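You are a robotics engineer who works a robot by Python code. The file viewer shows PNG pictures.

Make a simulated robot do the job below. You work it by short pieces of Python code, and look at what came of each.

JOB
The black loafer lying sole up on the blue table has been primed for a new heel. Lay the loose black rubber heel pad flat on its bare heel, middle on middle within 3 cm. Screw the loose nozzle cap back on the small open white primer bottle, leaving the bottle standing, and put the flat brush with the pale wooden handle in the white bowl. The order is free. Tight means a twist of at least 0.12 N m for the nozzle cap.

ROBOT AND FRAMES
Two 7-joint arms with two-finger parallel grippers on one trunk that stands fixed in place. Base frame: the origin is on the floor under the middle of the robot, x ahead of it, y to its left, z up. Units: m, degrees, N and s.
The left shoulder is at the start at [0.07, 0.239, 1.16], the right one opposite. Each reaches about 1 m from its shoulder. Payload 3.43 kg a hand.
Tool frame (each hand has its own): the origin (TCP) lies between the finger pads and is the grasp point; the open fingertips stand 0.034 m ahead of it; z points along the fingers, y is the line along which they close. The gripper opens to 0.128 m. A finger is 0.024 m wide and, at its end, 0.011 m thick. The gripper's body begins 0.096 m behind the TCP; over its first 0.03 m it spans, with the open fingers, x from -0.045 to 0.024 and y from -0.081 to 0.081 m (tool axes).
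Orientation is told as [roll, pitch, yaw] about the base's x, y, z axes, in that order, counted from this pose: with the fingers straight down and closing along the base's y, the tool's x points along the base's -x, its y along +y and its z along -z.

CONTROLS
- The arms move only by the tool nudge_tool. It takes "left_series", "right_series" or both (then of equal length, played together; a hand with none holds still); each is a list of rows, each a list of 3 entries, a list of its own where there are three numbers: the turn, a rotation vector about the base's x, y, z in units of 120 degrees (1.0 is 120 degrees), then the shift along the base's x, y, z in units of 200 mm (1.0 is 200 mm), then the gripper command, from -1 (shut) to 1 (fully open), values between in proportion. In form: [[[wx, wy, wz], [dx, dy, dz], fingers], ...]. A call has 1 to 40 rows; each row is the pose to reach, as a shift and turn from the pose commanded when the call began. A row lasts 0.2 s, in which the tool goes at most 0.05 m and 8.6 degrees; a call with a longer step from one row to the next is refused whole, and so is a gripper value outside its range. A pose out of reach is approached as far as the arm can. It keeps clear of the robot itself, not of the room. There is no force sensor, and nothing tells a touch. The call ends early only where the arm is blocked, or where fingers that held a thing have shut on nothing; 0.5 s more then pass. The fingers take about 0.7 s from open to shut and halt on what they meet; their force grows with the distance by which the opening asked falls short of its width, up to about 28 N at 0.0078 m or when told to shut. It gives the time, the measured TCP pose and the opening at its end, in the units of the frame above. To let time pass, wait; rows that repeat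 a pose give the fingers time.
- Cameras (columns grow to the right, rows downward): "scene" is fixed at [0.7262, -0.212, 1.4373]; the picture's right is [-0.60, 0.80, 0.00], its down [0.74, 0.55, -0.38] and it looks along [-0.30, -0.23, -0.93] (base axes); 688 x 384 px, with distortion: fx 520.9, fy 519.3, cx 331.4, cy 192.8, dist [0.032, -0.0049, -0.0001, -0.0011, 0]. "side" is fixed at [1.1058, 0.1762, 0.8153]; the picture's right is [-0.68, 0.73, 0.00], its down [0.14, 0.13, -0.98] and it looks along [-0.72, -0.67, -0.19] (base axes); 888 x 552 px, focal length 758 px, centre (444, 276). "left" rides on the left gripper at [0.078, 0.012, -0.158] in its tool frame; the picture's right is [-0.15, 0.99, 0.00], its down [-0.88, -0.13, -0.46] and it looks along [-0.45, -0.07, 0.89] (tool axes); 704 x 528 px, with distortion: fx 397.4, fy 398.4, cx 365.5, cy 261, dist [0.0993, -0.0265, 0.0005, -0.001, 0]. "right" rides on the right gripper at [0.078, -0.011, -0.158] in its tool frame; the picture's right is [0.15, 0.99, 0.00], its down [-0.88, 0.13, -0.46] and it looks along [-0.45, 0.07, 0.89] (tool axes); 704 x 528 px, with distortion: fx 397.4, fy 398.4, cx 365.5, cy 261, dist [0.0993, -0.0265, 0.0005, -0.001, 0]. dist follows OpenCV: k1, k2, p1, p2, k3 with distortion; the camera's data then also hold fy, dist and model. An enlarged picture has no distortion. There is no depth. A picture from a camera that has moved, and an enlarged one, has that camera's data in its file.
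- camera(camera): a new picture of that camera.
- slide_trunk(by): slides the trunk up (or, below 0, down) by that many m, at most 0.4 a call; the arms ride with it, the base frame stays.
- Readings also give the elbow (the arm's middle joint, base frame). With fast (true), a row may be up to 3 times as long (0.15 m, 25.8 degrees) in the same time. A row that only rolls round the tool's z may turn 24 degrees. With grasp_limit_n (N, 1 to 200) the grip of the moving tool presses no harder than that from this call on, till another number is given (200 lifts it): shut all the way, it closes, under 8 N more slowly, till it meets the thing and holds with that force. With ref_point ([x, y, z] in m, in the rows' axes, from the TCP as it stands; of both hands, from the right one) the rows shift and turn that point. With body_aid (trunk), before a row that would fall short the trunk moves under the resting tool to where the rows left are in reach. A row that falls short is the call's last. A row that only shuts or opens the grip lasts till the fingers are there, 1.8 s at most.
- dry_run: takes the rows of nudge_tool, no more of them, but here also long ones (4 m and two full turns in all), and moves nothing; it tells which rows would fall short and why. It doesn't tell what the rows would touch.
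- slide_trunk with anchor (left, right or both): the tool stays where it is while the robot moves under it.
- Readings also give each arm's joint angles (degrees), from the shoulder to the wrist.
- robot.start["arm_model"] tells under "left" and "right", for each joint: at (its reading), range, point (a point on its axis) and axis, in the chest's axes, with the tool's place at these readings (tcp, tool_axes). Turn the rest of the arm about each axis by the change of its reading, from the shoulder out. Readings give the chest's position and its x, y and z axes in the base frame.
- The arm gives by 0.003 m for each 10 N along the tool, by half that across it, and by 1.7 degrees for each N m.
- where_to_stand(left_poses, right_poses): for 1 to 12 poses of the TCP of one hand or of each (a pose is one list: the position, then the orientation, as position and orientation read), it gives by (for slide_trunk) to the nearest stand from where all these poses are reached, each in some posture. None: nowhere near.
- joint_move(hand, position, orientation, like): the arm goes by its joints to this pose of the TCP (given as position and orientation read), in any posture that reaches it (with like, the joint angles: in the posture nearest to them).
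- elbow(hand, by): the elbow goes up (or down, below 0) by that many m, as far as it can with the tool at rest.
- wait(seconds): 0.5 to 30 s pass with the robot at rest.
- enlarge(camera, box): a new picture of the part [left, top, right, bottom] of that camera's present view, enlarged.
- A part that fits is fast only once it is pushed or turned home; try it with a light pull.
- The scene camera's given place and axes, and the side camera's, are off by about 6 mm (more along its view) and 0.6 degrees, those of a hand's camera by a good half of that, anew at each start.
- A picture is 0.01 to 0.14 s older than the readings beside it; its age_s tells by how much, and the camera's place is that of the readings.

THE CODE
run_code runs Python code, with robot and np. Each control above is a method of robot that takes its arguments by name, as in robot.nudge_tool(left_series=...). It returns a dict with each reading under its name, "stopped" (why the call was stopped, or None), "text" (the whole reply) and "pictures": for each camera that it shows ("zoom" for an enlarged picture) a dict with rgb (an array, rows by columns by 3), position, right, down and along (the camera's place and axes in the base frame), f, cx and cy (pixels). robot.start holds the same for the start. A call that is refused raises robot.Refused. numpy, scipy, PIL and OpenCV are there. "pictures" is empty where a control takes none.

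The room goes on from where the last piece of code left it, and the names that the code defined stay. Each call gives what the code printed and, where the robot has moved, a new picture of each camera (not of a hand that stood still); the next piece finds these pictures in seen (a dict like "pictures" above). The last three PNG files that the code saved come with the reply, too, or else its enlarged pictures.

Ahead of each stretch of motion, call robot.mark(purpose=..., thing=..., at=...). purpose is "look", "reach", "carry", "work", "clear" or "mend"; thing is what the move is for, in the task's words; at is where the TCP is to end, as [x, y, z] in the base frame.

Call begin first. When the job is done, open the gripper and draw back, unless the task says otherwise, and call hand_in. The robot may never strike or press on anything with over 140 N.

Request:
begin()

```text
The code runs in /workdir/runs/start0.
clock: 0.0
left_position: [0.5179, -0.0733, 0.8165]
left_orientation: [0.1, 0.1, 0.1]
left_finger_gap: 0.1279
left_joint angles: [55.1, 2.6, -63.2, 98.7, 55.4, -115.3, 79.5]
left_elbow: [0.4298, 0.2289, 0.9261]
right_position: [0.3117, -0.4196, 0.8334]
right_orientation: [0.0, 0.2, 0.0]
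right_finger_gap: 0.1281
right_joint angles: [-4.5, 93.1, -17.9, 144.2, 73.1, -74.6, 56.1]
right_elbow: [0.0997, -0.6676, 1.1698]
trunk travel left (down, up): [-0.64, 0.3]
chest position: [0.0034, -0.0029, 1.1593]
chest axes: [[1.0, 0.0002, -0.003], [-0.0002, 1.0, 0.0021], [0.003, -0.0021, 1.0]]
at 0 s; pictures: scene, right, left, side
```

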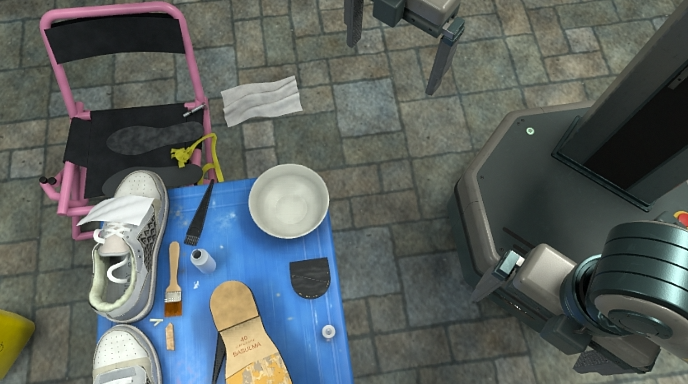

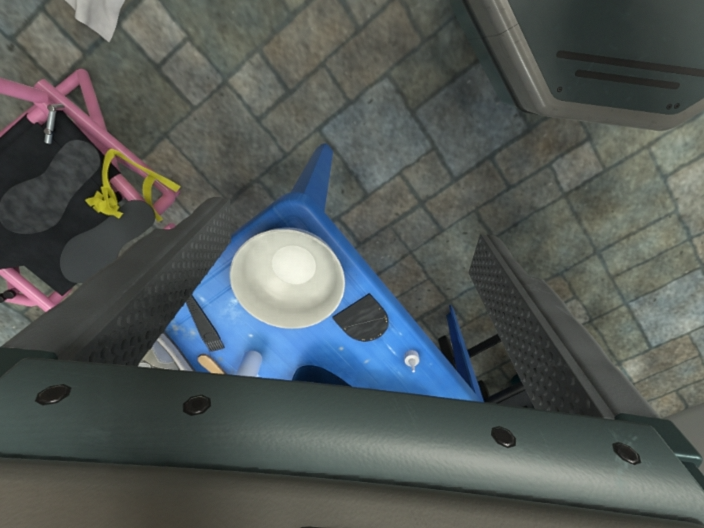

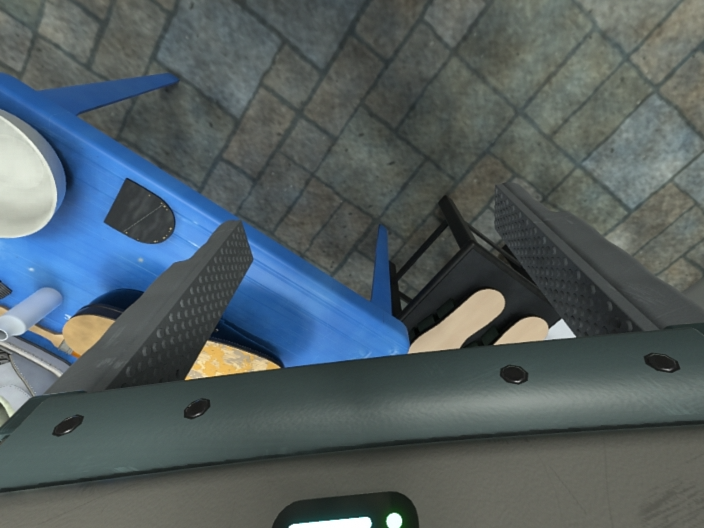

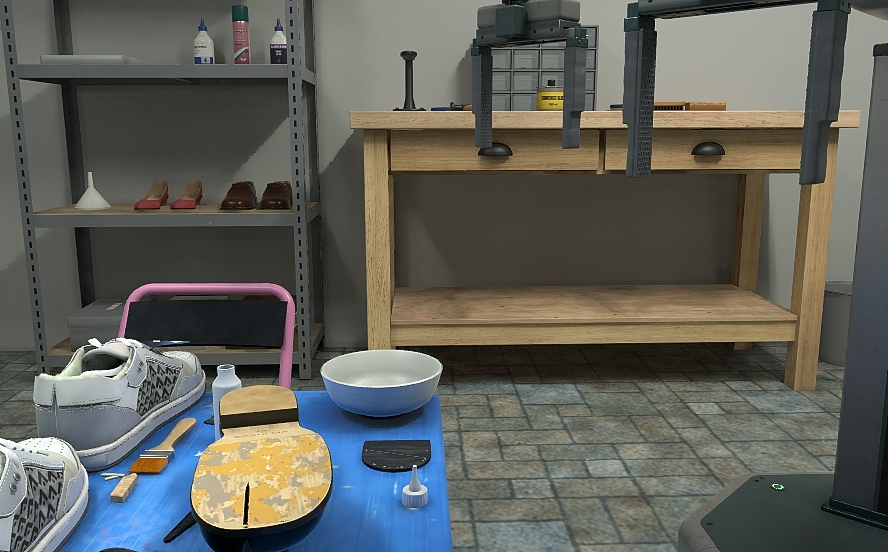

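```python
import numpy as np, cv2
from PIL import Image
print(robot.start.keys())
print(robot.start['arm_model'])
P=robot.start['pictures']
for k,v in P.items():
    print(k,{a:b for a,b in v.items() if a!='rgb'})
Z={}
Z['sc1']=robot.enlarge(camera='scene',box=[140,150,360,384])['pictures']['zoom']
Z['sd1']=robot.enlarge(camera='side',box=[90,320,470,552])['pictures']['zoom']
for k,v in Z.items():
    print(k,{a:b for a,b in v.items() if a!='rgb'}, v['rgb'].shape)
```

```text
dict_keys(['stopped', 'text', 'clock', 'left_position', 'left_orientation', 'left_finger_gap', 'left_joint angles', 'left_elbow', 'right_position', 'right_orientation', 'right_finger_gap', 'right_joint angles', 'right_elbow', 'trunk travel left (down, up)', 'chest position', 'chest axes', 'pictures', 'arm_model'])
{'left': {'at': [55.12, 2.63, -63.17, 98.66, 55.35, -115.35, 79.51], 'range': [[-66.0, 170.0], [-23.0, 147.0], [-147.0, 147.0], [2.0, 144.0], [-164.0, 164.0], [-115.0, 115.0], [-172.0, 172.0]], 'point': [[0.0666, 0.1657, 0.0002], [0.0666, 0.2419, 0.0], [0.1721, 0.2476, -0.0731], [0.4278, 0.232, -0.2323], [0.4734, 0.1335, -0.2025], [0.5108, -0.0696, -0.1038], [0.5111, -0.0698, -0.1588]], 'axis': [[0.0, -1.0, 0.0021], [0.5695, 0.0017, 0.822], [-0.8211, -0.0447, 0.569], [-0.4912, -0.4524, -0.7444], [-0.1637, 0.8873, -0.4312], [-0.9831, -0.1832, -0.0038], [-0.0043, 0.0028, 1.0]], 'slides': [False, False, False, False, False, False, False], 'tcp': [0.5119, -0.0703, -0.3398], 'tool_axes': [[-1.0, -0.0011, -0.0043], [-0.001, 1.0, -0.0028], [0.0043, -0.0028, -1.0]]}, 'right': {'at': [-4.53, 93.1, -17.88, 144.22, 73.12, -74.58, 56.12], 'range': [[-66.0, 170.0], [-23.0, 147.0], [-147.0, 147.0], [2.0, 144.0], [-164.0, 164.0], [-115.0, 115.0], [-172.0, 172.0]], 'point': [[0.0666, -0.1608, 0.0009], [0.0666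, -0.237, 0.0011], [0.0671, -0.3653, 0.0083], [0.0985, -0.6653, 0.0128], [0.1811, -0.5986, -0.0249], [0.3042, -0.4156, -0.0859], [0.3044, -0.4158, -0.1409]], 'axis': [[0.0, -1.0, 0.0021], [-0.9971, 0.0002, 0.076], [0.0041, -0.9984, 0.0561], [0.3784, 0.0535, 0.9241], [0.5378, 0.7998, -0.2665], [0.8308, -0.5566, 0.0063], [0.0048, -0.004, -1.0]], 'slides': [False, False, False, False, False, False, False], 'tcp': [0.3053, -0.4165, -0.3219], 'tool_axes': [[-1.0, -0.0011, -0.0048], [-0.0011, 1.0, -0.004], [0.0048, -0.004, -1.0]]}}
scene {'position': array([ 0.7262, -0.212 ,  1.4373]), 'right': array([-0.5987,  0.801 ,  0.    ]), 'down': array([ 0.7416,  0.5543, -0.3779]), 'along': array([-0.3027, -0.2262, -0.9258]), 'f': 520.9, 'cx': 331.4, 'cy': 192.8, 'fy': 519.3, 'dist': array([ 0.032 , -0.0049, -0.0001, -0.0011,  0.    ]), 'model': 'radial', 'age_s': 0.087}
right {'position': array([ 0.2332, -0.4318,  0.9917]), 'right': array([-1.483e-01,  9.889e-01,  9.000e-04]), 'down': array([0.8803, 0.1316, 0.4558]), 'along': array([ 0.4507,  0.0684, -0.8901]), 'f': 397.4, 'cx': 365.5, 'cy': 261.0, 'fy': 398.4, 'dist': array([ 0.0993, -0.0265,  0.0005, -0.001 ,  0.    ]), 'model': 'radial', 'age_s': 0.077}
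left {'position': array([ 0.4386, -0.0621,  0.9755]), 'right': array([1.457e-01, 9.893e-01, 6.000e-04]), 'down': array([ 0.8816, -0.1301,  0.4537]), 'along': array([ 0.449 , -0.0654, -0.8911]), 'f': 397.4, 'cx': 365.5, 'cy': 261.0, 'fy': 398.4, 'dist': array([ 0.0993, -0.0265,  0.0005, -0.001 ,  0.    ]), 'model': 'radial', 'age_s': 0.089}
side {'position': array([1.1058, 0.1762, 0.8153]), 'right': array([-0.6849,  0.7287,  0.    ]), 'down': array([ 0.1352,  0.1271, -0.9826]), 'along': array([-0.716 , -0.673 , -0.1856]), 'f': 758.3, 'cx': 444.0, 'cy': 276.0, 'age_s': 0.078}
sc1 {'position': array([ 0.7262, -0.212 ,  1.4373]), 'right': array([-0.5987,  0.801 ,  0.    ]), 'down': array([ 0.7416,  0.5543, -0.3779]), 'along': array([-0.3027, -0.2262, -0.9258]), 'f': 851.2, 'cx': 476.1, 'cy': 70.0, 'age_s': 0.087} (382, 688, 3)
sd1 {'position': array([1.1058, 0.1762, 0.8153]), 'right': array([-0.6849,  0.7287,  0.    ]), 'down': array([ 0.1352,  0.1271, -0.9826]), 'along': array([-0.716 , -0.673 , -0.1856]), 'f': 1772.0, 'cx': 827.2, 'cy': -93.0, 'age_s': 0.078} (552, 888, 3)
at 0 s; pictures: 002_zoom.png, 003_zoom.png
```

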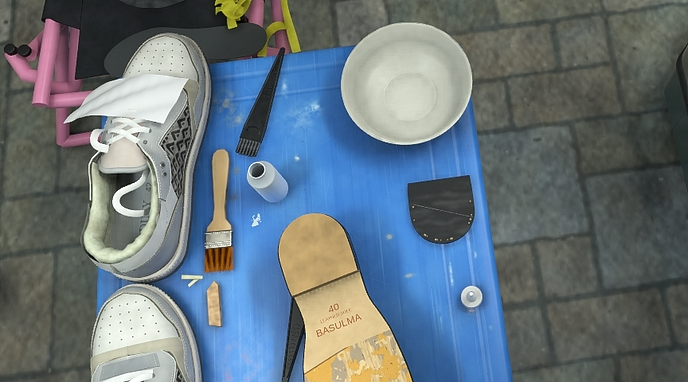

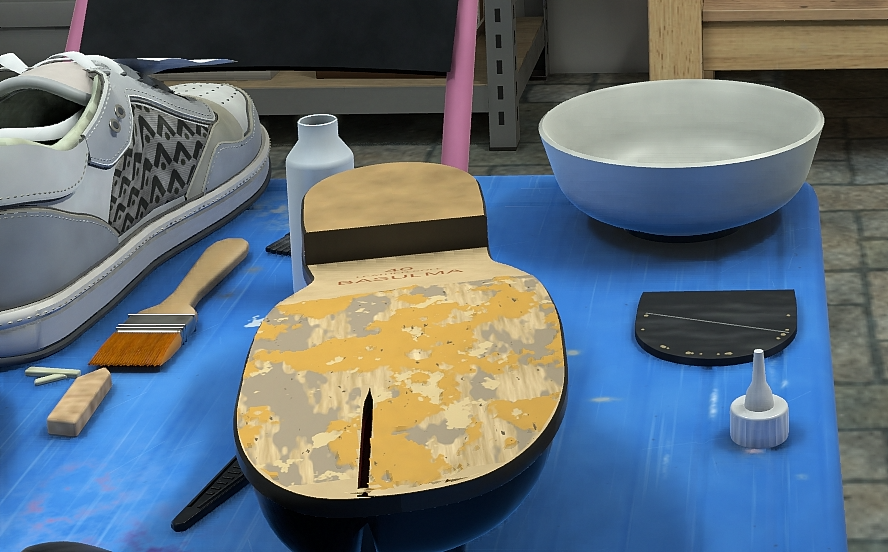

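```python
def zoom(name,cam,box):
    z=robot.enlarge(camera=cam,box=box)['pictures']['zoom']; Z[name]=z
    print(name,z['rgb'].shape,z['f'],z['cx'],z['cy'])
    return z
zoom('sc_bot','scene',[150,230,270,330])
zoom('sc_pad','scene',[260,250,380,350])
zoom('sd_pad','side',[335,425,483,517])
```

```text
sc_bot (382, 688, 3) 1989.7 805.5 -141.9
sc_pad (382, 688, 3) 1991.3 387.4 -219.0
sd_pad (552, 888, 3) 4549.8 654.0 -894.0
at 0 s; pictures: 004_zoom.png, 005_zoom.png, 006_zoom.png
```

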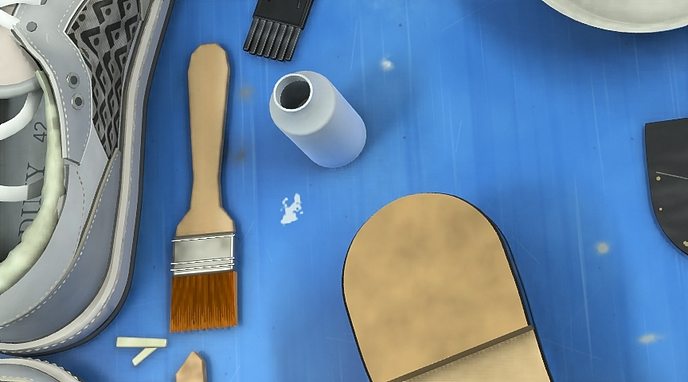

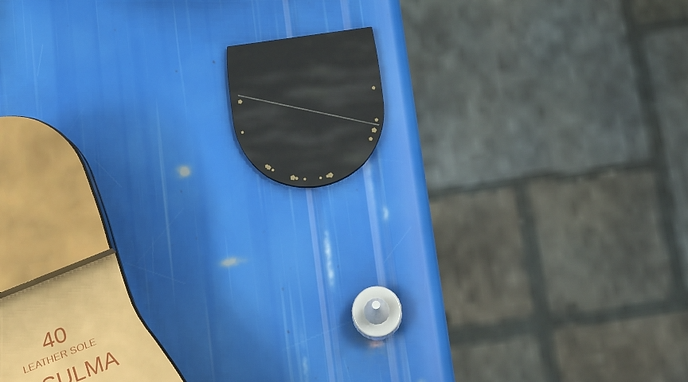

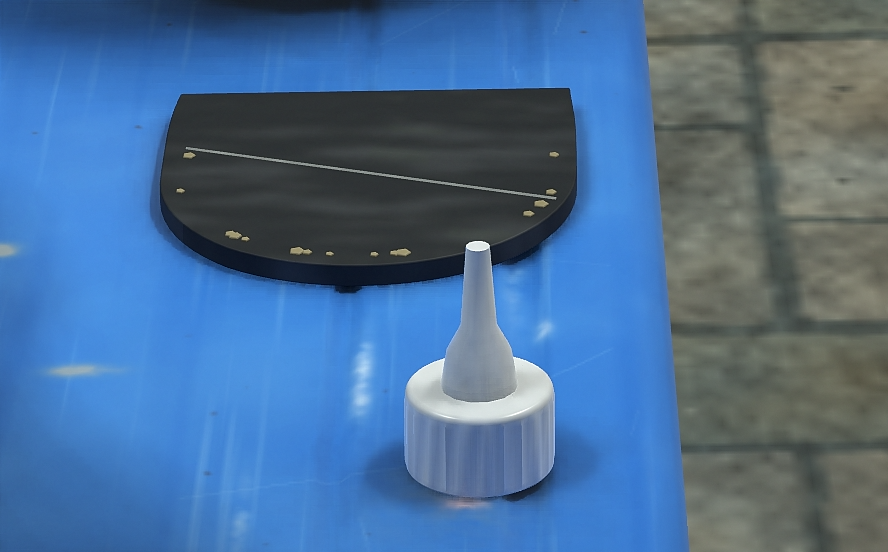

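```python
zoom('sd_bot','side',[170,355,318,447])
zoom('sd_brush','side',[90,405,238,497])
zoom('sd_bowl','side',[310,340,458,432])
```

```text
sd_bot (552, 888, 3) 4549.8 1644.0 -474.0
sd_brush (552, 888, 3) 4549.8 2124.0 -774.0
sd_bowl (552, 888, 3) 4549.8 804.0 -384.0
at 0 s; pictures: 007_zoom.png, 008_zoom.png, 009_zoom.png
```

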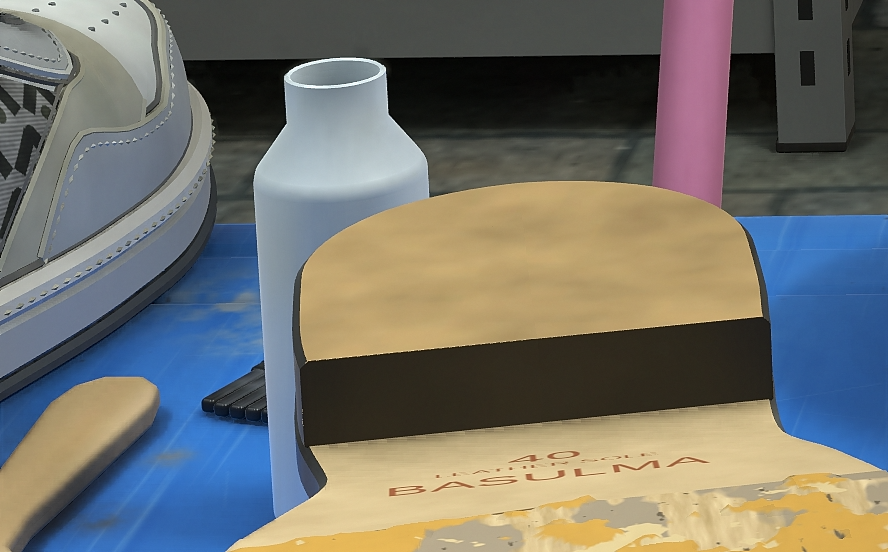

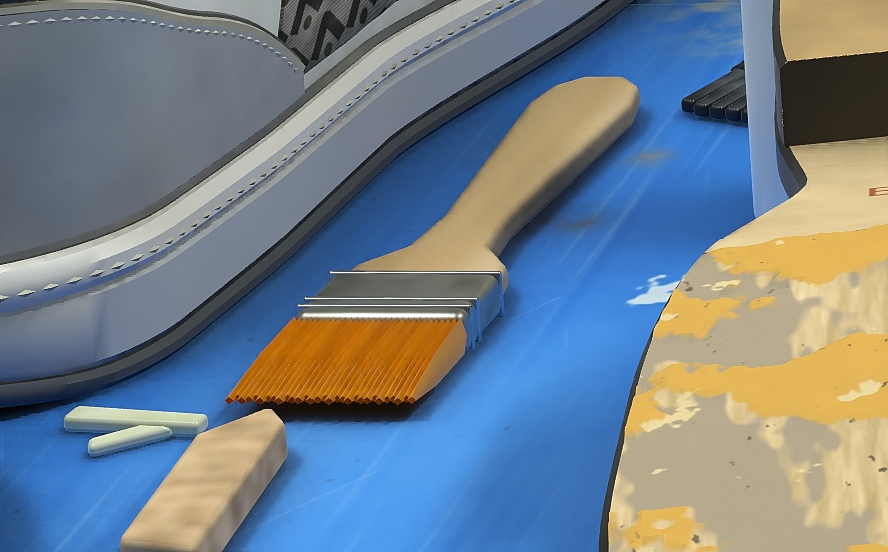

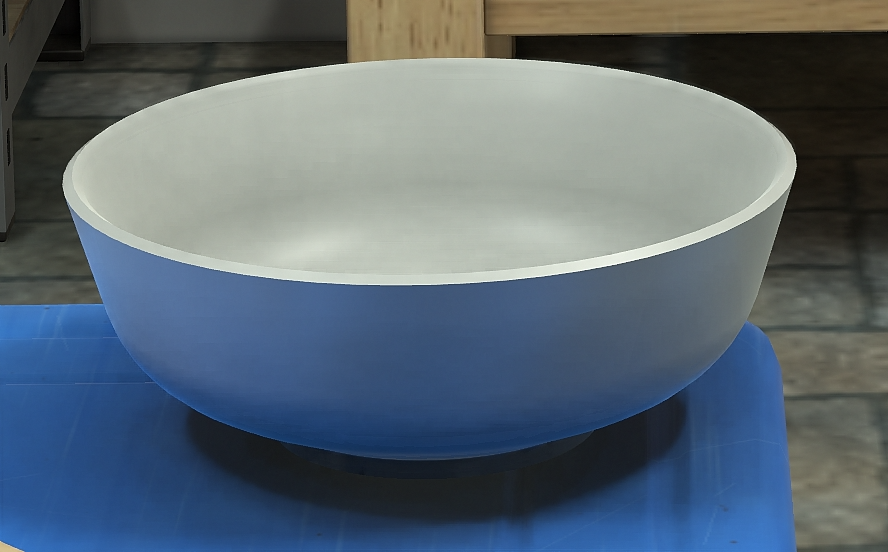

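```python
def ray(c,u,v):
    fy=c.get('fy',c['f'])
    if 'dist' in c and c['dist'] is not None:
        K=np.array([[c['f'],0,c['cx']],[0,fy,c['cy']],[0,0,1]])
        x,y=cv2.undistortPoints(np.array([[[u,v]]],float),K,np.array(c['dist'],float))[0,0]
    else:
        x,y=(u-c['cx'])/c['f'],(v-c['cy'])/fy
    d=np.array(c['along'])+x*np.array(c['right'])+y*np.array(c['down'])
    return np.array(c['position'],float),d/np.linalg.norm(d)
def tri(*obs):
    A=np.zeros((3,3));b=np.zeros(3);rs=[]
    for c,u,v in obs:
        o,d=ray(c,u,v);M=np.eye(3)-np.outer(d,d);A+=M;b+=M@o;rs.append((o,d,M))
    p=np.linalg.solve(A,b)
    return p,[round(float(np.linalg.norm(M@(p-o)))*1000,1) for o,d,M in rs]
def onz(c,u,v,z):
    o,d=ray(c,u,v);return o+d*(z-o[2])/d[2]
def proj(c,p):
    q=np.array(p)-c['position'];x=q@c['right'];y=q@c['down'];z=q@c['along'];x/=z;y/=z
    if 'dist' in c:
        k1,k2,p1,p2,k3=c['dist'];r=x*x+y*y;s=1+k1*r+k2*r*r
        x,y=x*s+2*p1*x*y+p2*(r+2*x*x),y*s+p1*(r+2*y*y)+2*p2*x*y
    return np.array([c['cx']+c['f']*x,c['cy']+c.get('fy',c['f'])*y])
np.set_printoptions(precision=4,suppress=True)
L={
'bot_mouth':[(Z['sc_bot'],292.5,92),(Z['sd_bot'],335.5,73)],
'cap_tip':[(Z['sc_pad'],376,304),(Z['sd_pad'],478,245)],
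'pad_c1':[(Z['sc_pad'],227,46),(Z['sd_pad'],181,95)],
'pad_c2':[(Z['sc_pad'],371,27),(Z['sd_pad'],569,88)],
'pad_l1':[(Z['sc_pad'],238,95),(Z['sd_pad'],186,148)],
'pad_l2':[(Z['sc_pad'],379,125),(Z['sd_pad'],556,198)],
'heel_c2':[(Z['sc_bot'],530,325),(Z['sd_bot'],764,317)],
'brush_end':[(Z['sc_bot'],208,44),(Z['sd_brush'],603,77)],
'bristle1':[(Z['sc_bot'],170,333),(Z['sd_brush'],226,402)],
'bristle2':[(Z['sc_bot'],237,326),(Z['sd_brush'],414,402)],
'spot':[(Z['sc_pad'],230,262),(Z['sd_pad'],73,371)],
'splat':[(Z['sc_bot'],291,209),(Z['sd_brush'],658,291)],
}
for k,o in L.items(): print(k,*tri(*o))
zoom('r0','right',[200,215,440,395])
zoom('l0','left',[0,160,260,355])
```

```text
bot_mouth [ 0.6769 -0.5492  0.5588] [7.4, 7.4]
cap_tip [ 0.6364 -0.2937  0.5095] [6.6, 6.6]
pad_c1 [ 0.5784 -0.4304  0.4766] [7.4, 7.4]
pad_c2 [ 0.5278 -0.3792  0.4775] [7.1, 7.1]
pad_l1 [ 0.5944 -0.4107  0.4771] [7.3, 7.3]
pad_l2 [ 0.5646 -0.3465  0.4776] [7.0, 7.0]
heel_c2 [ 0.692  -0.3965  0.555 ] [7.2, 7.2]
brush_end [ 0.6795 -0.6308  0.4783] [8.1, 8.1]
bristle1 [ 0.7949 -0.5472  0.4752] [7.6, 7.6]
bristle2 [ 0.7732 -0.524   0.4754] [7.5, 7.5]
spot [ 0.6594 -0.3643  0.4727] [7.2, 7.2]
splat [ 0.7165 -0.5434  0.4713] [8.3, 8.3]
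r0 (525, 704, 3) 1173.1 482.2 135.1
l0 (525, 704, 3) 1085.4 943.9 271.7
at 0 s; pictures: 010_zoom.png, 011_zoom.png
```

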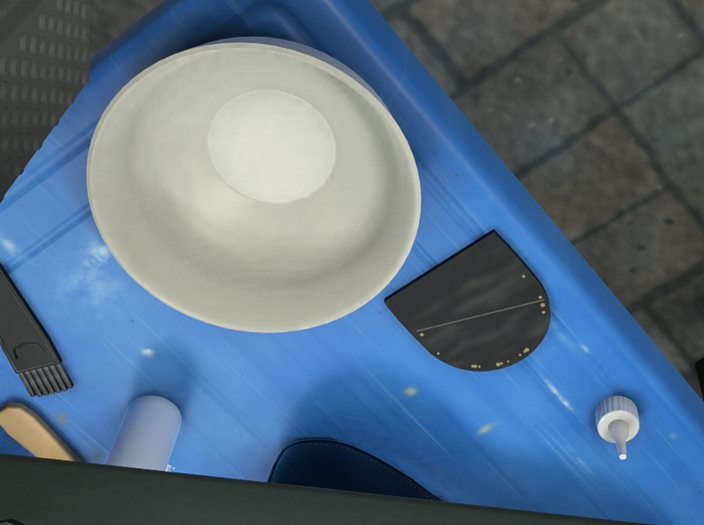

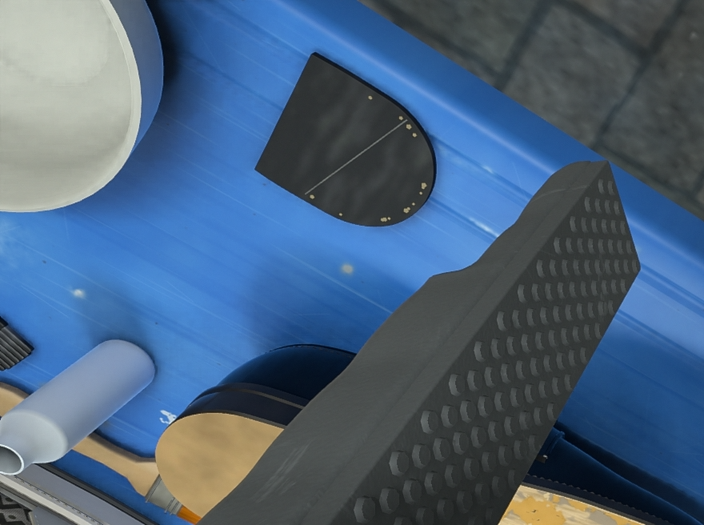

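```python
zoom('sd_R','side',[455,85,603,177])
zoom('sd_L','side',[610,80,850,229])
zoom('sc_R','scene',[335,0,475,105])
```

```text
sd_R (552, 888, 3) 4549.8 -66.0 1146.0
sd_L (552, 888, 3) 2805.7 -614.2 725.5
sc_R (382, 688, 3) 1900.7 75.9 702.5
at 0 s; pictures: 012_zoom.png, 013_zoom.png, 014_zoom.png
```

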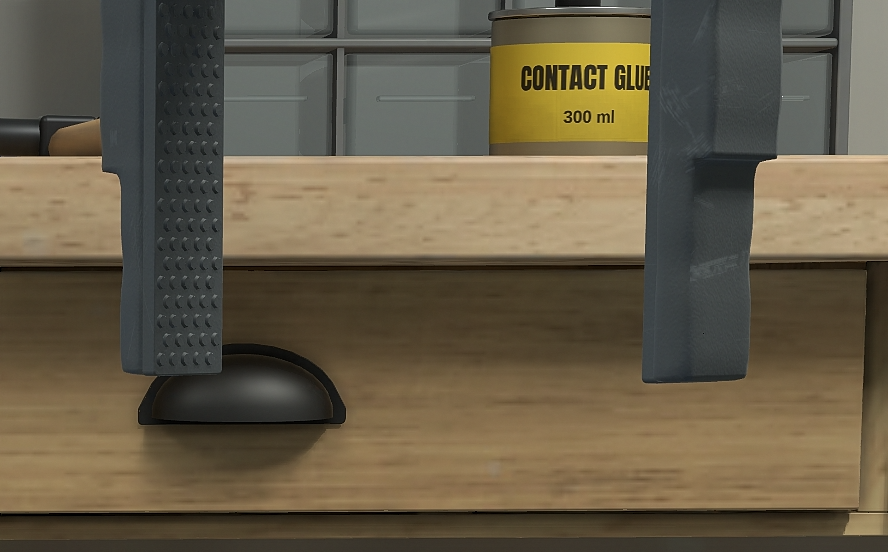

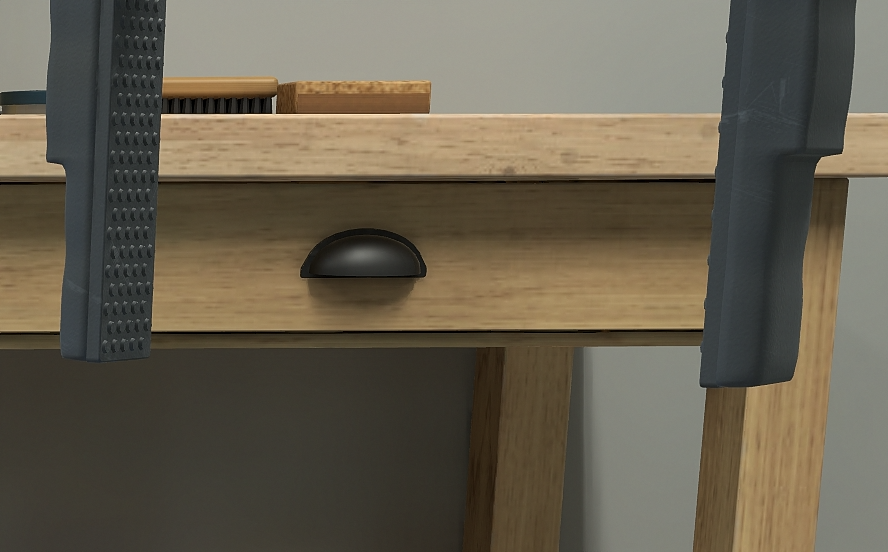

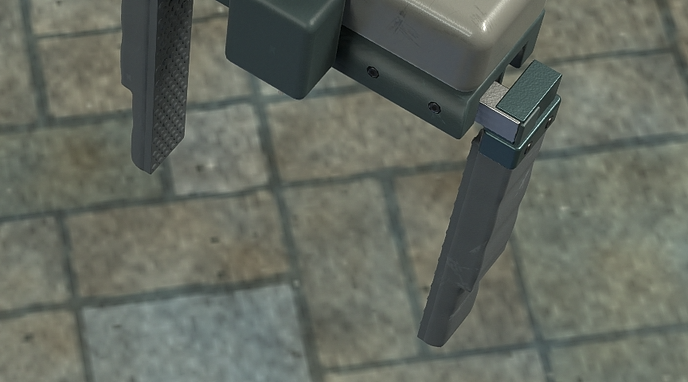

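```python
zoom('sc_L','scene',[455,235,620,384])
zoom('r_f','right',[120,150,560,400])
zoom('l_f','left',[160,140,600,390])
```

```text
sc_L (382, 688, 3) 1338.2 -182.1 -107.9
r_f (525, 704, 3) 653.4 390.4 240.1
l_f (525, 704, 3) 652.7 329.2 256.1
at 0 s; pictures: 015_zoom.png, 016_zoom.png, 017_zoom.png
```

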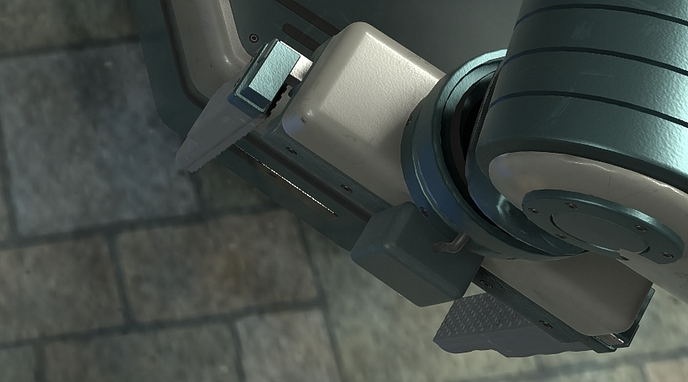

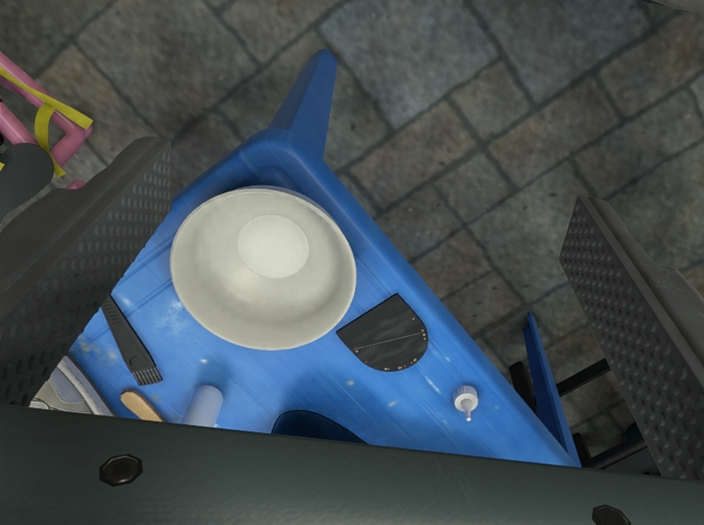

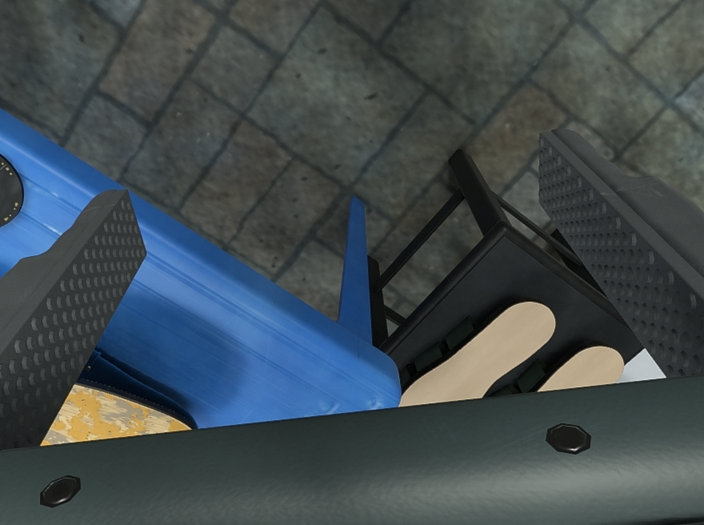

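```python
from scipy.spatial.transform import Rotation as Rot
from scipy.optimize import least_squares
R0=np.diag([-1.,1,-1])
def Rtool(o): return Rot.from_euler('xyz',o,degrees=True).as_matrix()@R0
S=robot.start
def toolpt(st,h,p): return np.array(st[h+'_position'])+Rtool(st[h+'_orientation'])@np.array(p)
for nm,h in [('sd_R','right'),('sd_L','left'),('sc_R','right'),('sc_L','left'),('r_f','right'),('l_f','left'),('l0','left')]:
    print(nm)
    for sy in(-1,1):
        for sx in(-1,1):
            print('  ',sx,sy,proj(Z[nm],toolpt(S,h,[sx*.012,sy*.064,.034])).round(1))
def crop(name,box,s=4,fn='c.png',gam=1.0):
    im=Z[name]['rgb'] if isinstance(name,str) else name
    l,t,r,b=box
    a=im[t:b,l:r].astype(float)/255
    a=(a**gam*255).astype(np.uint8)
    Image.fromarray(cv2.resize(a,None,fx=s,fy=s,interpolation=cv2.INTER_CUBIC)).save(fn)
zoom('r_f1','right',[165,180,285,270])
zoom('r_f2','right',[430,215,550,305])
zoom('l_f2','left',[450,165,570,255])
```

```text
sd_R
   -1 -1 [182.2 360.1]
   1 -1 [251.1 358.5]
   -1 1 [666.3 367. ]
   1 1 [732.6 365.1]
sd_L
   -1 -1 [125.9 345.1]
   1 -1 [177.4 340.9]
   -1 1 [725.5 367.6]
   1 1 [766.5 362.1]
sc_R
   -1 -1 [133.6 191.5]
   1 -1 [168.  152.8]
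   -1 1 [397.4 352.7]
   1 1 [430.7 311. ]
sc_L
   -1 -1 [183.8 187.9]
   1 -1 [209.  148.2]
   -1 1 [422.6 354.4]
   1 1 [446.2 311. ]
r_f
   -1 -1 [187.2 193.3]
   1 -1 [187.8 121. ]
   -1 1 [576.3 245.9]
   1 1 [597.4 179.4]
l_f
   -1 -1 [146.2 264.1]
   1 -1 [125.5 198. ]
   -1 1 [533.3 212.3]
   1 1 [532.8 140.4]
l0
   -1 -1 [639.6 285.1]
   1 -1 [605.2 175.1]
   -1 1 [1283.4  198.8]
   1 1 [1282.5   79.3]
r_f1 (525, 704, 3) 2339.0 1162.9 472.0
r_f2 (525, 704, 3) 2330.8 -368.0 268.1
l_f2 (525, 704, 3) 2343.1 -484.9 559.4
at 0 s; pictures: 018_zoom.png, 019_zoom.png, 020_zoom.png
```

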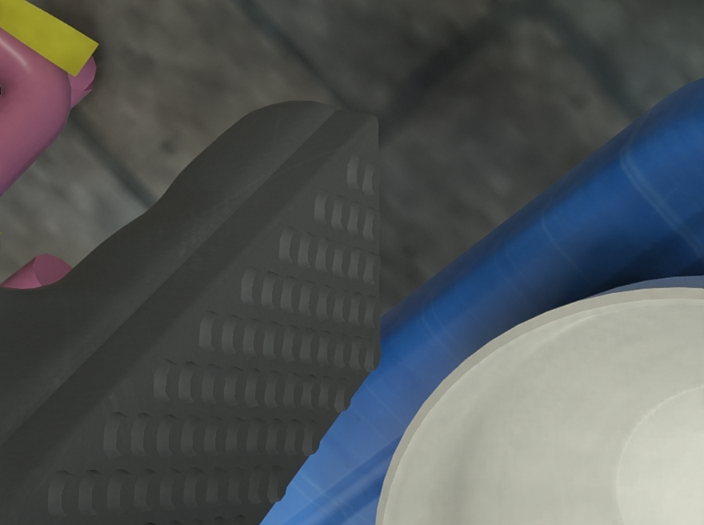

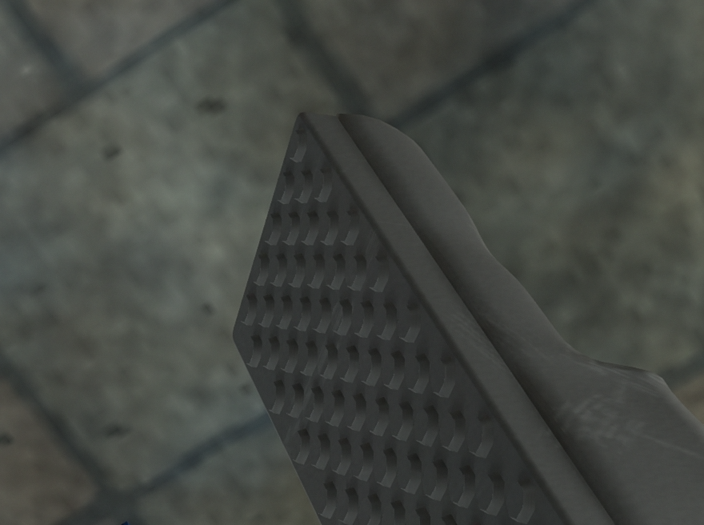

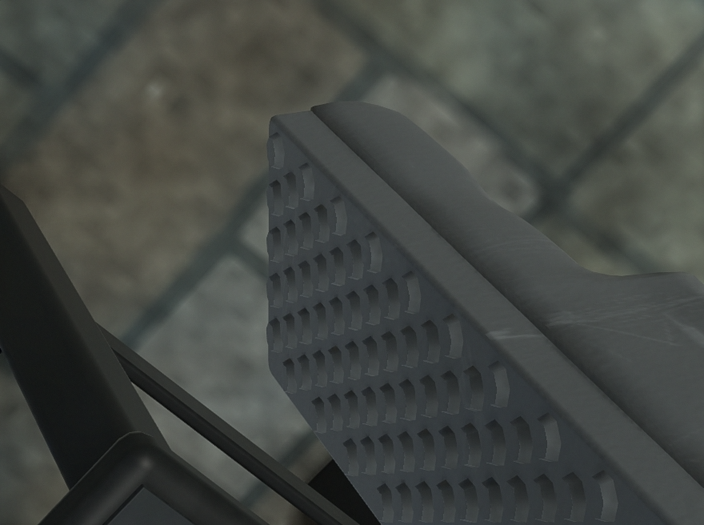

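```python
for k in P: Z['s_'+k]=P[k]
CAM={}
for k in Z:
    CAM[k]='scene' if k.startswith('sc') else 'side' if k.startswith('sd') else 'right' if k.startswith('r') else 'left' if k.startswith('l') else k[2:]
def zoom(name,cam,box):
    z=robot.enlarge(camera=cam,box=[int(b) for b in box])['pictures']['zoom']; Z[name]=z; CAM[name]=cam
    return z
def projN(c,p):
    q=np.asarray(p)-c['position'];x=q@c['right'];y=q@c['down'];z=q@c['along'];x=x/z;y=y/z
    if 'dist' in c:
        k1,k2,p1,p2,k3=c['dist'];r=x*x+y*y;s=1+k1*r+k2*r*r
        bad=r>1.8
        x,y=x*s+2*p1*x*y+p2*(r+2*x*x),y*s+p1*(r+2*y*y)+2*p2*x*y
        x=np.where(bad,1e3,x)
    return np.stack([c['cx']+c['f']*x,c['cy']+c.get('fy',c['f'])*y],-1)
def ortho(c,z,x0,x1,y0,y1,res):
    xs=np.arange(x0,x1,res);ys=np.arange(y0,y1,res)
    X,Y=np.meshgrid(xs,ys,indexing='ij')   # rows = x, cols = y
    uv=projN(c,np.stack([X,Y,np.full_like(X,z)],-1)).astype(np.float32)
    return cv2.remap(c['rgb'],uv[...,0],uv[...,1],cv2.INTER_CUBIC)
box=(-0.3,0.8,-1.3,0.4,0.0025)
O={k:ortho(P[k],0,*box) for k in P}
Image.fromarray(np.vstack([np.hstack([O['scene'],O['side']]),np.hstack([O['right'],O['left']])])).save('o.png')
```

```text
at 0 s; pictures: o.png
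```

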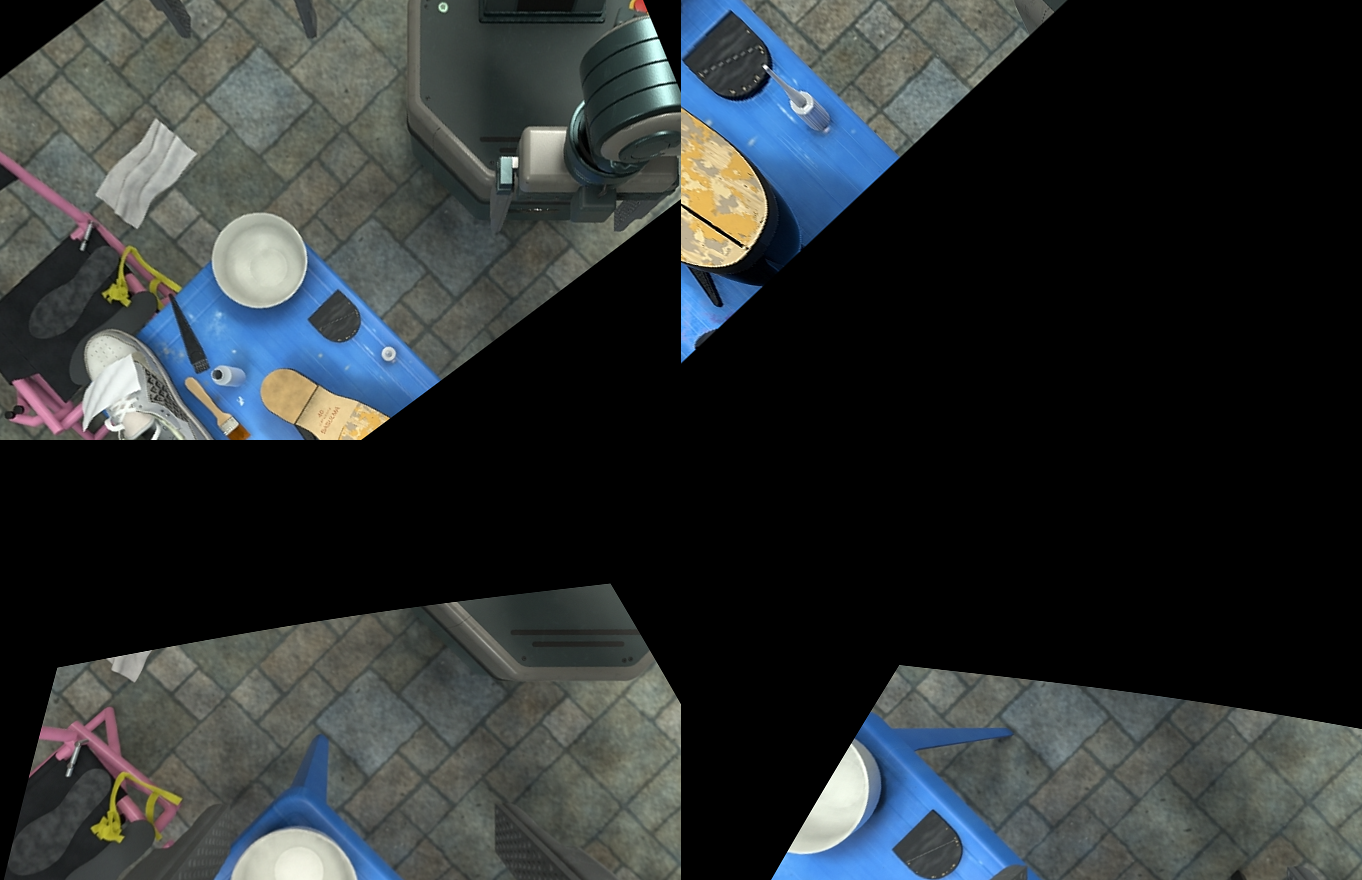

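```python
def hp(im):
    g=cv2.cvtColor(im,cv2.COLOR_RGB2GRAY).astype(np.float32)
    return cv2.GaussianBlur(g,(0,0),0.9)-cv2.GaussianBlur(g,(0,0),6)
def plane_matches(na,nb,z,box,w=18,srch=14,step=24,thr=0.8,getc=None):
    getc=getc or (lambda n:Z[n])
    ca,cb=getc(na),getc(nb)
    A=ortho(ca,z,*box);B=ortho(cb,z,*box);a=hp(A);b=hp(B);out=[]
    for i in range(w+srch,A.shape[0]-w-srch,step):
        for j in range(w+srch,A.shape[1]-w-srch,step):
            if A[i-w:i+w+1,j-w:j+w+1].sum(2).min()==0 or B[i-w-4:i+w+5,j-w-4:j+w+5].sum(2).min()==0: continue
            pa=A[i-w:i+w+1,j-w:j+w+1].astype(int)
            if z==0 and ((pa.max(2)-pa.min(2)).max()>55 or pa.max()>190): continue
            r=cv2.matchTemplate(b[i-w-srch:i+w+srch+1,j-w-srch:j+w+srch+1],a[i-w:i+w+1,j-w:j+w+1],cv2.TM_CCOEFF_NORMED)
            y,x=np.unravel_index(r.argmax(),r.shape)
            if r.max()<thr or min(x,y)==0 or max(x,y)==2*srch: continue
            dy=y-srch+0.5*(r[y-1,x]-r[y+1,x])/(r[y-1,x]-2*r[y,x]+r[y+1,x]);dx=x-srch+0.5*(r[y,x-1]-r[y,x+1])/(r[y,x-1]-2*r[y,x]+r[y,x+1])
            p=np.array([box[0]+i*box[4],box[2]+j*box[4],z]);q=p+np.array([dy,dx,0])*box[4]
            out.append([(na,*projN(ca,p)),(nb,*projN(cb,q))])
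    return out
box=(-0.9,1.0,-1.5,0.6,0.0025)
FM=[]
for a,b in [('scene','right'),('scene','left'),('right','left'),('scene','side')]:
    m=plane_matches('s_'+a,'s_'+b,0,box,srch=24 if b=='side' else 14,thr=0.7 if b=='side' else 0.8);print(a,b,len(m));FM+=m
LM={
'bot_mouth':[('sc_bot',292.5,92),('sd_bot',335.5,73)],
'cap_tip':[('sc_pad',376,304),('sd_pad',478,245),('r0',623.5,456.5)],
'pad_c1':[('sc_pad',227,46),('sd_pad',181,95),('r0',385,300),('l0',254,169)],
'pad_c2':[('sc_pad',371,27),('sd_pad',569,88),('r0',494,231.5),('l0',313,53.5)],
'pad_l1':[('sc_pad',238,95),('sd_pad',186,148),('r0',417,331),('l0',305,194)],
'pad_l2':[('sc_pad',379,125),('sd_pad',556,198),('r0',543,300),('l0',406,120)],
'heel_c2':[('sc_bot',530,325),('sd_bot',764,317)],
'bristle1':[('sc_bot',170,333),('sd_brush',226,402)],
'bristle2':[('sc_bot',237,326),('sd_brush',414,402)],
'spot':[('sc_pad',230,262),('sd_pad',73,371),('r0',486,429)],
'spot2':[('sc_pad',184,171.5),('r0',411,391.5),('l0',347,268.5)],
'spot3':[('sc_bot',387,64),('r0',147,352),('l0',79,293)],
'splat':[('sc_bot',291,209),('sd_brush',658,291)],
}
# finger corners: pic, state, hand, sx, sy, u, v
FO=[('sd_R',S,'right',-1,-1,155,376),('sd_R',S,'right',1,-1,222,373),('sd_R',S,'right',-1,1,642,382),
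('sd_L',S,'left',-1,-1,99,362),('sd_L',S,'left',1,-1,150,357),('sd_L',S,'left',-1,1,699,387),
('sc_R',S,'right',-1,-1,150,175),('sc_R',S,'right',1,-1,184,137),('sc_R',S,'right',-1,1,416,337),
('sc_L',S,'left',-1,1,432,341),('sc_L',S,'left',-1,-1,191,175),
('r_f1',S,'right',1,-1,378,116),('r_f1',S,'right',-1,-1,379,364),('r_f2',S,'right',1,1,301,111),('r_f2',S,'right',-1,1,232,336),
('l_f2',S,'left',1,1,271,117),('l_f2',S,'left',-1,1,269,369),('l0',S,'left',1,-1,607,160),('l0',S,'left',-1,-1,641,268)]
names=['scene','side','left','right']
COR={k:np.zeros(6) for k in names}
def corr(c,x):
    Rm=np.stack([c['right'],c['down'],c['along']],1)
    u,s_,vt=np.linalg.svd(Rm);Rm=u@vt
    R2=Rm@Rot.from_rotvec(x[:3]).as_matrix()
    d=dict(c);d['position']=c['position']+Rm@x[3:];d['right'],d['down'],d['along']=R2.T
    return d
def C(n): return corr(Z[n],COR[CAM[n]])
def fit(verbose=True):
    keys=list(LM)
    x0=np.concatenate([np.concatenate([COR[k] for k in names]),[.012,0,.034],np.concatenate([tri(*[(C(n),u,v) for n,u,v in LM[k]])[0] for k in keys])])
    und=[[(n,(lambda d,c:np.array([d@c['right'],d@c['down'],d@c['along']]))(ray(Z[n],u,v)[1],Z[n])) for n,u,v in m] for m in FM]
    used=set(n for k in keys for n,_,_ in LM[k])|set(f[0] for f in FO)|set(o[0] for m in FM for o in m)
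    def res(x,rep=False):
        cs={n:corr(Z[n],x[6*names.index(CAM[n]):][:6]) for n in used};r=[]
        for i,k in enumerate(names):
            s=1 if i<2 else .6
            r+=list(x[6*i:6*i+3]/np.radians(.5*s))+list(x[6*i+3:6*i+6]/(np.array([.005,.005,.008])*s))
        w,g,t=x[24:27];r+=[(w-.012)/.0005,g/.0007,(t-.034)/.0007]
        for i,k in enumerate(keys):
            p=x[27+3*i:30+3*i];es=[]
            for n,u,v in LM[k]:
                c=cs[n];e=(proj(c,p)-[u,v])/c['f']*np.linalg.norm(p-c['position']);r+=list(e/.0006);es.append(round(np.linalg.norm(e)*1000,1))
            if rep: print(k,p,es)
        for n,st,h,sx,sy,u,v in FO:
            c=cs[n];p=toolpt(st,h,[sx*w,sy*(st[h+'_finger_gap']/2+g),t]);e=(proj(c,p)-[u,v])/c['f']*np.linalg.norm(p-c['position']);r+=list(e/.0006)
            if rep: print(n,sx,sy,(e*1000).round(1))
        fe=[]
        for m in und:
            q=[]
            for n,d in m:
                c=cs[n];D=d[0]*c['right']+d[1]*c['down']+d[2]*c['along'];q.append(c['position']-D*c['position'][2]/D[2])
            fe+=list((q[0]-q[1])[:2])
        if rep: print('floor median',np.median(np.abs(fe))*1000)
        return np.array(r+list(np.array(fe)/.002))
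    so=least_squares(res,x0,loss='soft_l1',x_scale=0.001,max_nfev=40)
    if verbose: res(so.x,True)
    for i,k in enumerate(names): COR[k]=so.x[6*i:6*i+6];print(k,np.degrees(COR[k][:3]),COR[k][3:])
    print(so.x[24:27])
    return {k:so.x[27+3*i:30+3*i] for i,k in enumerate(keys)}
PT=fit()
```

```text
scene right 33
scene left 9
right left 80
scene side 29
bot_mouth [ 0.6843 -0.5436  0.566 ] [np.float64(0.1), np.float64(0.1)]
cap_tip [ 0.6446 -0.2892  0.5164] [np.float64(0.1), np.float64(0.0), np.float64(0.1)]
pad_c1 [ 0.5871 -0.4253  0.4836] [np.float64(0.1), np.float64(0.1), np.float64(0.8), np.float64(0.4)]
pad_c2 [ 0.5368 -0.3744  0.4835] [np.float64(0.3), np.float64(0.5), np.float64(0.3), np.float64(0.5)]
pad_l1 [ 0.6032 -0.4058  0.4843] [np.float64(0.1), np.float64(0.1), np.float64(0.1), np.float64(0.1)]
pad_l2 [ 0.5736 -0.3423  0.4844] [np.float64(0.4), np.float64(0.4), np.float64(0.7), np.float64(0.2)]
heel_c2 [ 0.6993 -0.3917  0.5619] [np.float64(0.3), np.float64(0.3)]
bristle1 [ 0.8022 -0.5416  0.4839] [np.float64(0.2), np.float64(0.2)]
bristle2 [ 0.7806 -0.5184  0.4839] [np.float64(0.1), np.float64(0.1)]
spot [ 0.6677 -0.3593  0.4803] [np.float64(0.2), np.float64(0.3), np.float64(0.2)]
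spot2 [ 0.6473 -0.4041  0.4803] [np.float64(0.2), np.float64(0.0), np.float64(0.2)]
spot3 [ 0.6412 -0.5484  0.4801] [np.float64(0.2), np.float64(0.2), np.float64(0.2)]
splat [ 0.7244 -0.5378  0.4794] [np.float64(0.6), np.float64(0.6)]
sd_R -1 -1 [-0.2 -0.3]
sd_R 1 -1 [-0.1 -0.1]
sd_R -1 1 [-0.2  0.2]
sd_L -1 -1 [ 0.1 -0.1]
sd_L 1 -1 [ 0.1 -0. ]
sd_L -1 1 [-0. -0.]
sc_R -1 -1 [0.1 0. ]
sc_R 1 -1 [0. 0.]
sc_R -1 1 [0.1 0.4]
sc_L -1 1 [-0.1  0.2]
sc_L -1 -1 [ 0.5 -0.8]
r_f1 1 -1 [-0.1 -0.2]
r_f1 -1 -1 [-0.  -0.4]
r_f2 1 1 [-0. -0.]
r_f2 -1 1 [0.  0.1]
l_f2 1 1 [-0.2 -0.1]
l_f2 -1 1 [-0.   0.2]
l0 1 -1 [0.2 0. ]
l0 -1 -1 [0.1 0.2]
floor median 0.16575691415415816
scene [-0.4488 -0.5833 -0.1016] [ 0.0009  0.0009 -0.0044]
side [-0.1353  0.1336  0.1619] [ 0.0028 -0.0052 -0.003 ]
left [-0.1661 -0.0988 -0.2924] [-0.0007  0.0021  0.    ]
right [ 0.1846 -0.0462  0.1578] [ 0.0058 -0.0042 -0.004 ]
[0.0118 0.0007 0.0341]
at 0 s; pictures: none, as the robot has not moved
```

```python
zoom('sc_all','scene',[80,160,350,384])
def orthoimg(n,z,box,fn,grid=0.05):
    im=ortho(C(n),z,*box).copy()
    for x in np.arange(np.ceil(box[0]/grid)*grid,box[1],grid):
        i=int(round((x-box[0])/box[4]));cv2.line(im,(0,i),(im.shape[1],i),(255,0,0),1);cv2.putText(im,'%.2f'%x,(0,i-2),0,.4,(255,255,0))
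    for y in np.arange(np.ceil(box[2]/grid)*grid,box[3],grid):
        j=int(round((y-box[2])/box[4]));cv2.line(im,(j,0),(j,im.shape[0]),(255,0,0),1);cv2.putText(im,'%.2f'%y,(j+2,10),0,.4,(255,255,0))
    Image.fromarray(im).save(fn)
orthoimg('sc_all',0.484,(0.38,0.92,-0.80,-0.2,0.0006),'o1.png')
def onvert(c,u,v,p):
    o,d=ray(c,u,v);n=(p-o)*[1,1,0];n/=np.linalg.norm(n);return o+d*((p-o)@n)/(d@n)
c=C('sd_pad');p=PT['cap_tip']
for nm,a,b in [('cap top',(405,390),(554,390)),('cap bottom',(405,457),(554,457)),('noz base',(441,384),(517,384))]:
    A,B=onvert(c,*a,p),onvert(c,*b,p);print(nm,(A+B)/2,np.linalg.norm(A-B))
print('cap front bottom',onz(c,479,497,.48))
c=C('sd_bot');p=PT['bot_mouth']
for nm,a,b in [('mouth',(284,75),(386,71)),('neck base',(287,122),(388,115)),('shoulder',(254,178),(428,168))]:
    A,B=onvert(c,*a,p),onvert(c,*b,p);print(nm,(A+B)/2,np.linalg.norm(A-B))
print('bottle edge low',onvert(c,274,515,p),onvert(c,255,200,p))
zoom('sc_heel','scene',[195,272,285,345]);zoom('sc_bowl','scene',[240,158,340,245])
Image.fromarray(Z['sc_heel']['rgb']).save('a.png');Image.fromarray(Z['sc_bowl']['rgb']).save('b.png')
```

```text
cap top [ 0.6445 -0.2891  0.4923] 0.023132931519522972
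cap bottom [ 0.6446 -0.2892  0.4811] 0.023202110095050285
noz base [ 0.6446 -0.2892  0.4933] 0.011796075192622935
cap front bottom [ 0.6522 -0.2817  0.48  ]
mouth [ 0.6842 -0.5436  0.566 ] 0.017997238760751797
neck base [ 0.6843 -0.5436  0.5573] 0.017867526241663097
shoulder [ 0.6842 -0.5435  0.5468] 0.03084978388861579
bottle edge low [ 0.6977 -0.5514  0.4817] [ 0.6976 -0.5513  0.5431]
at 0 s; pictures: o1.png, a.png, b.png
```

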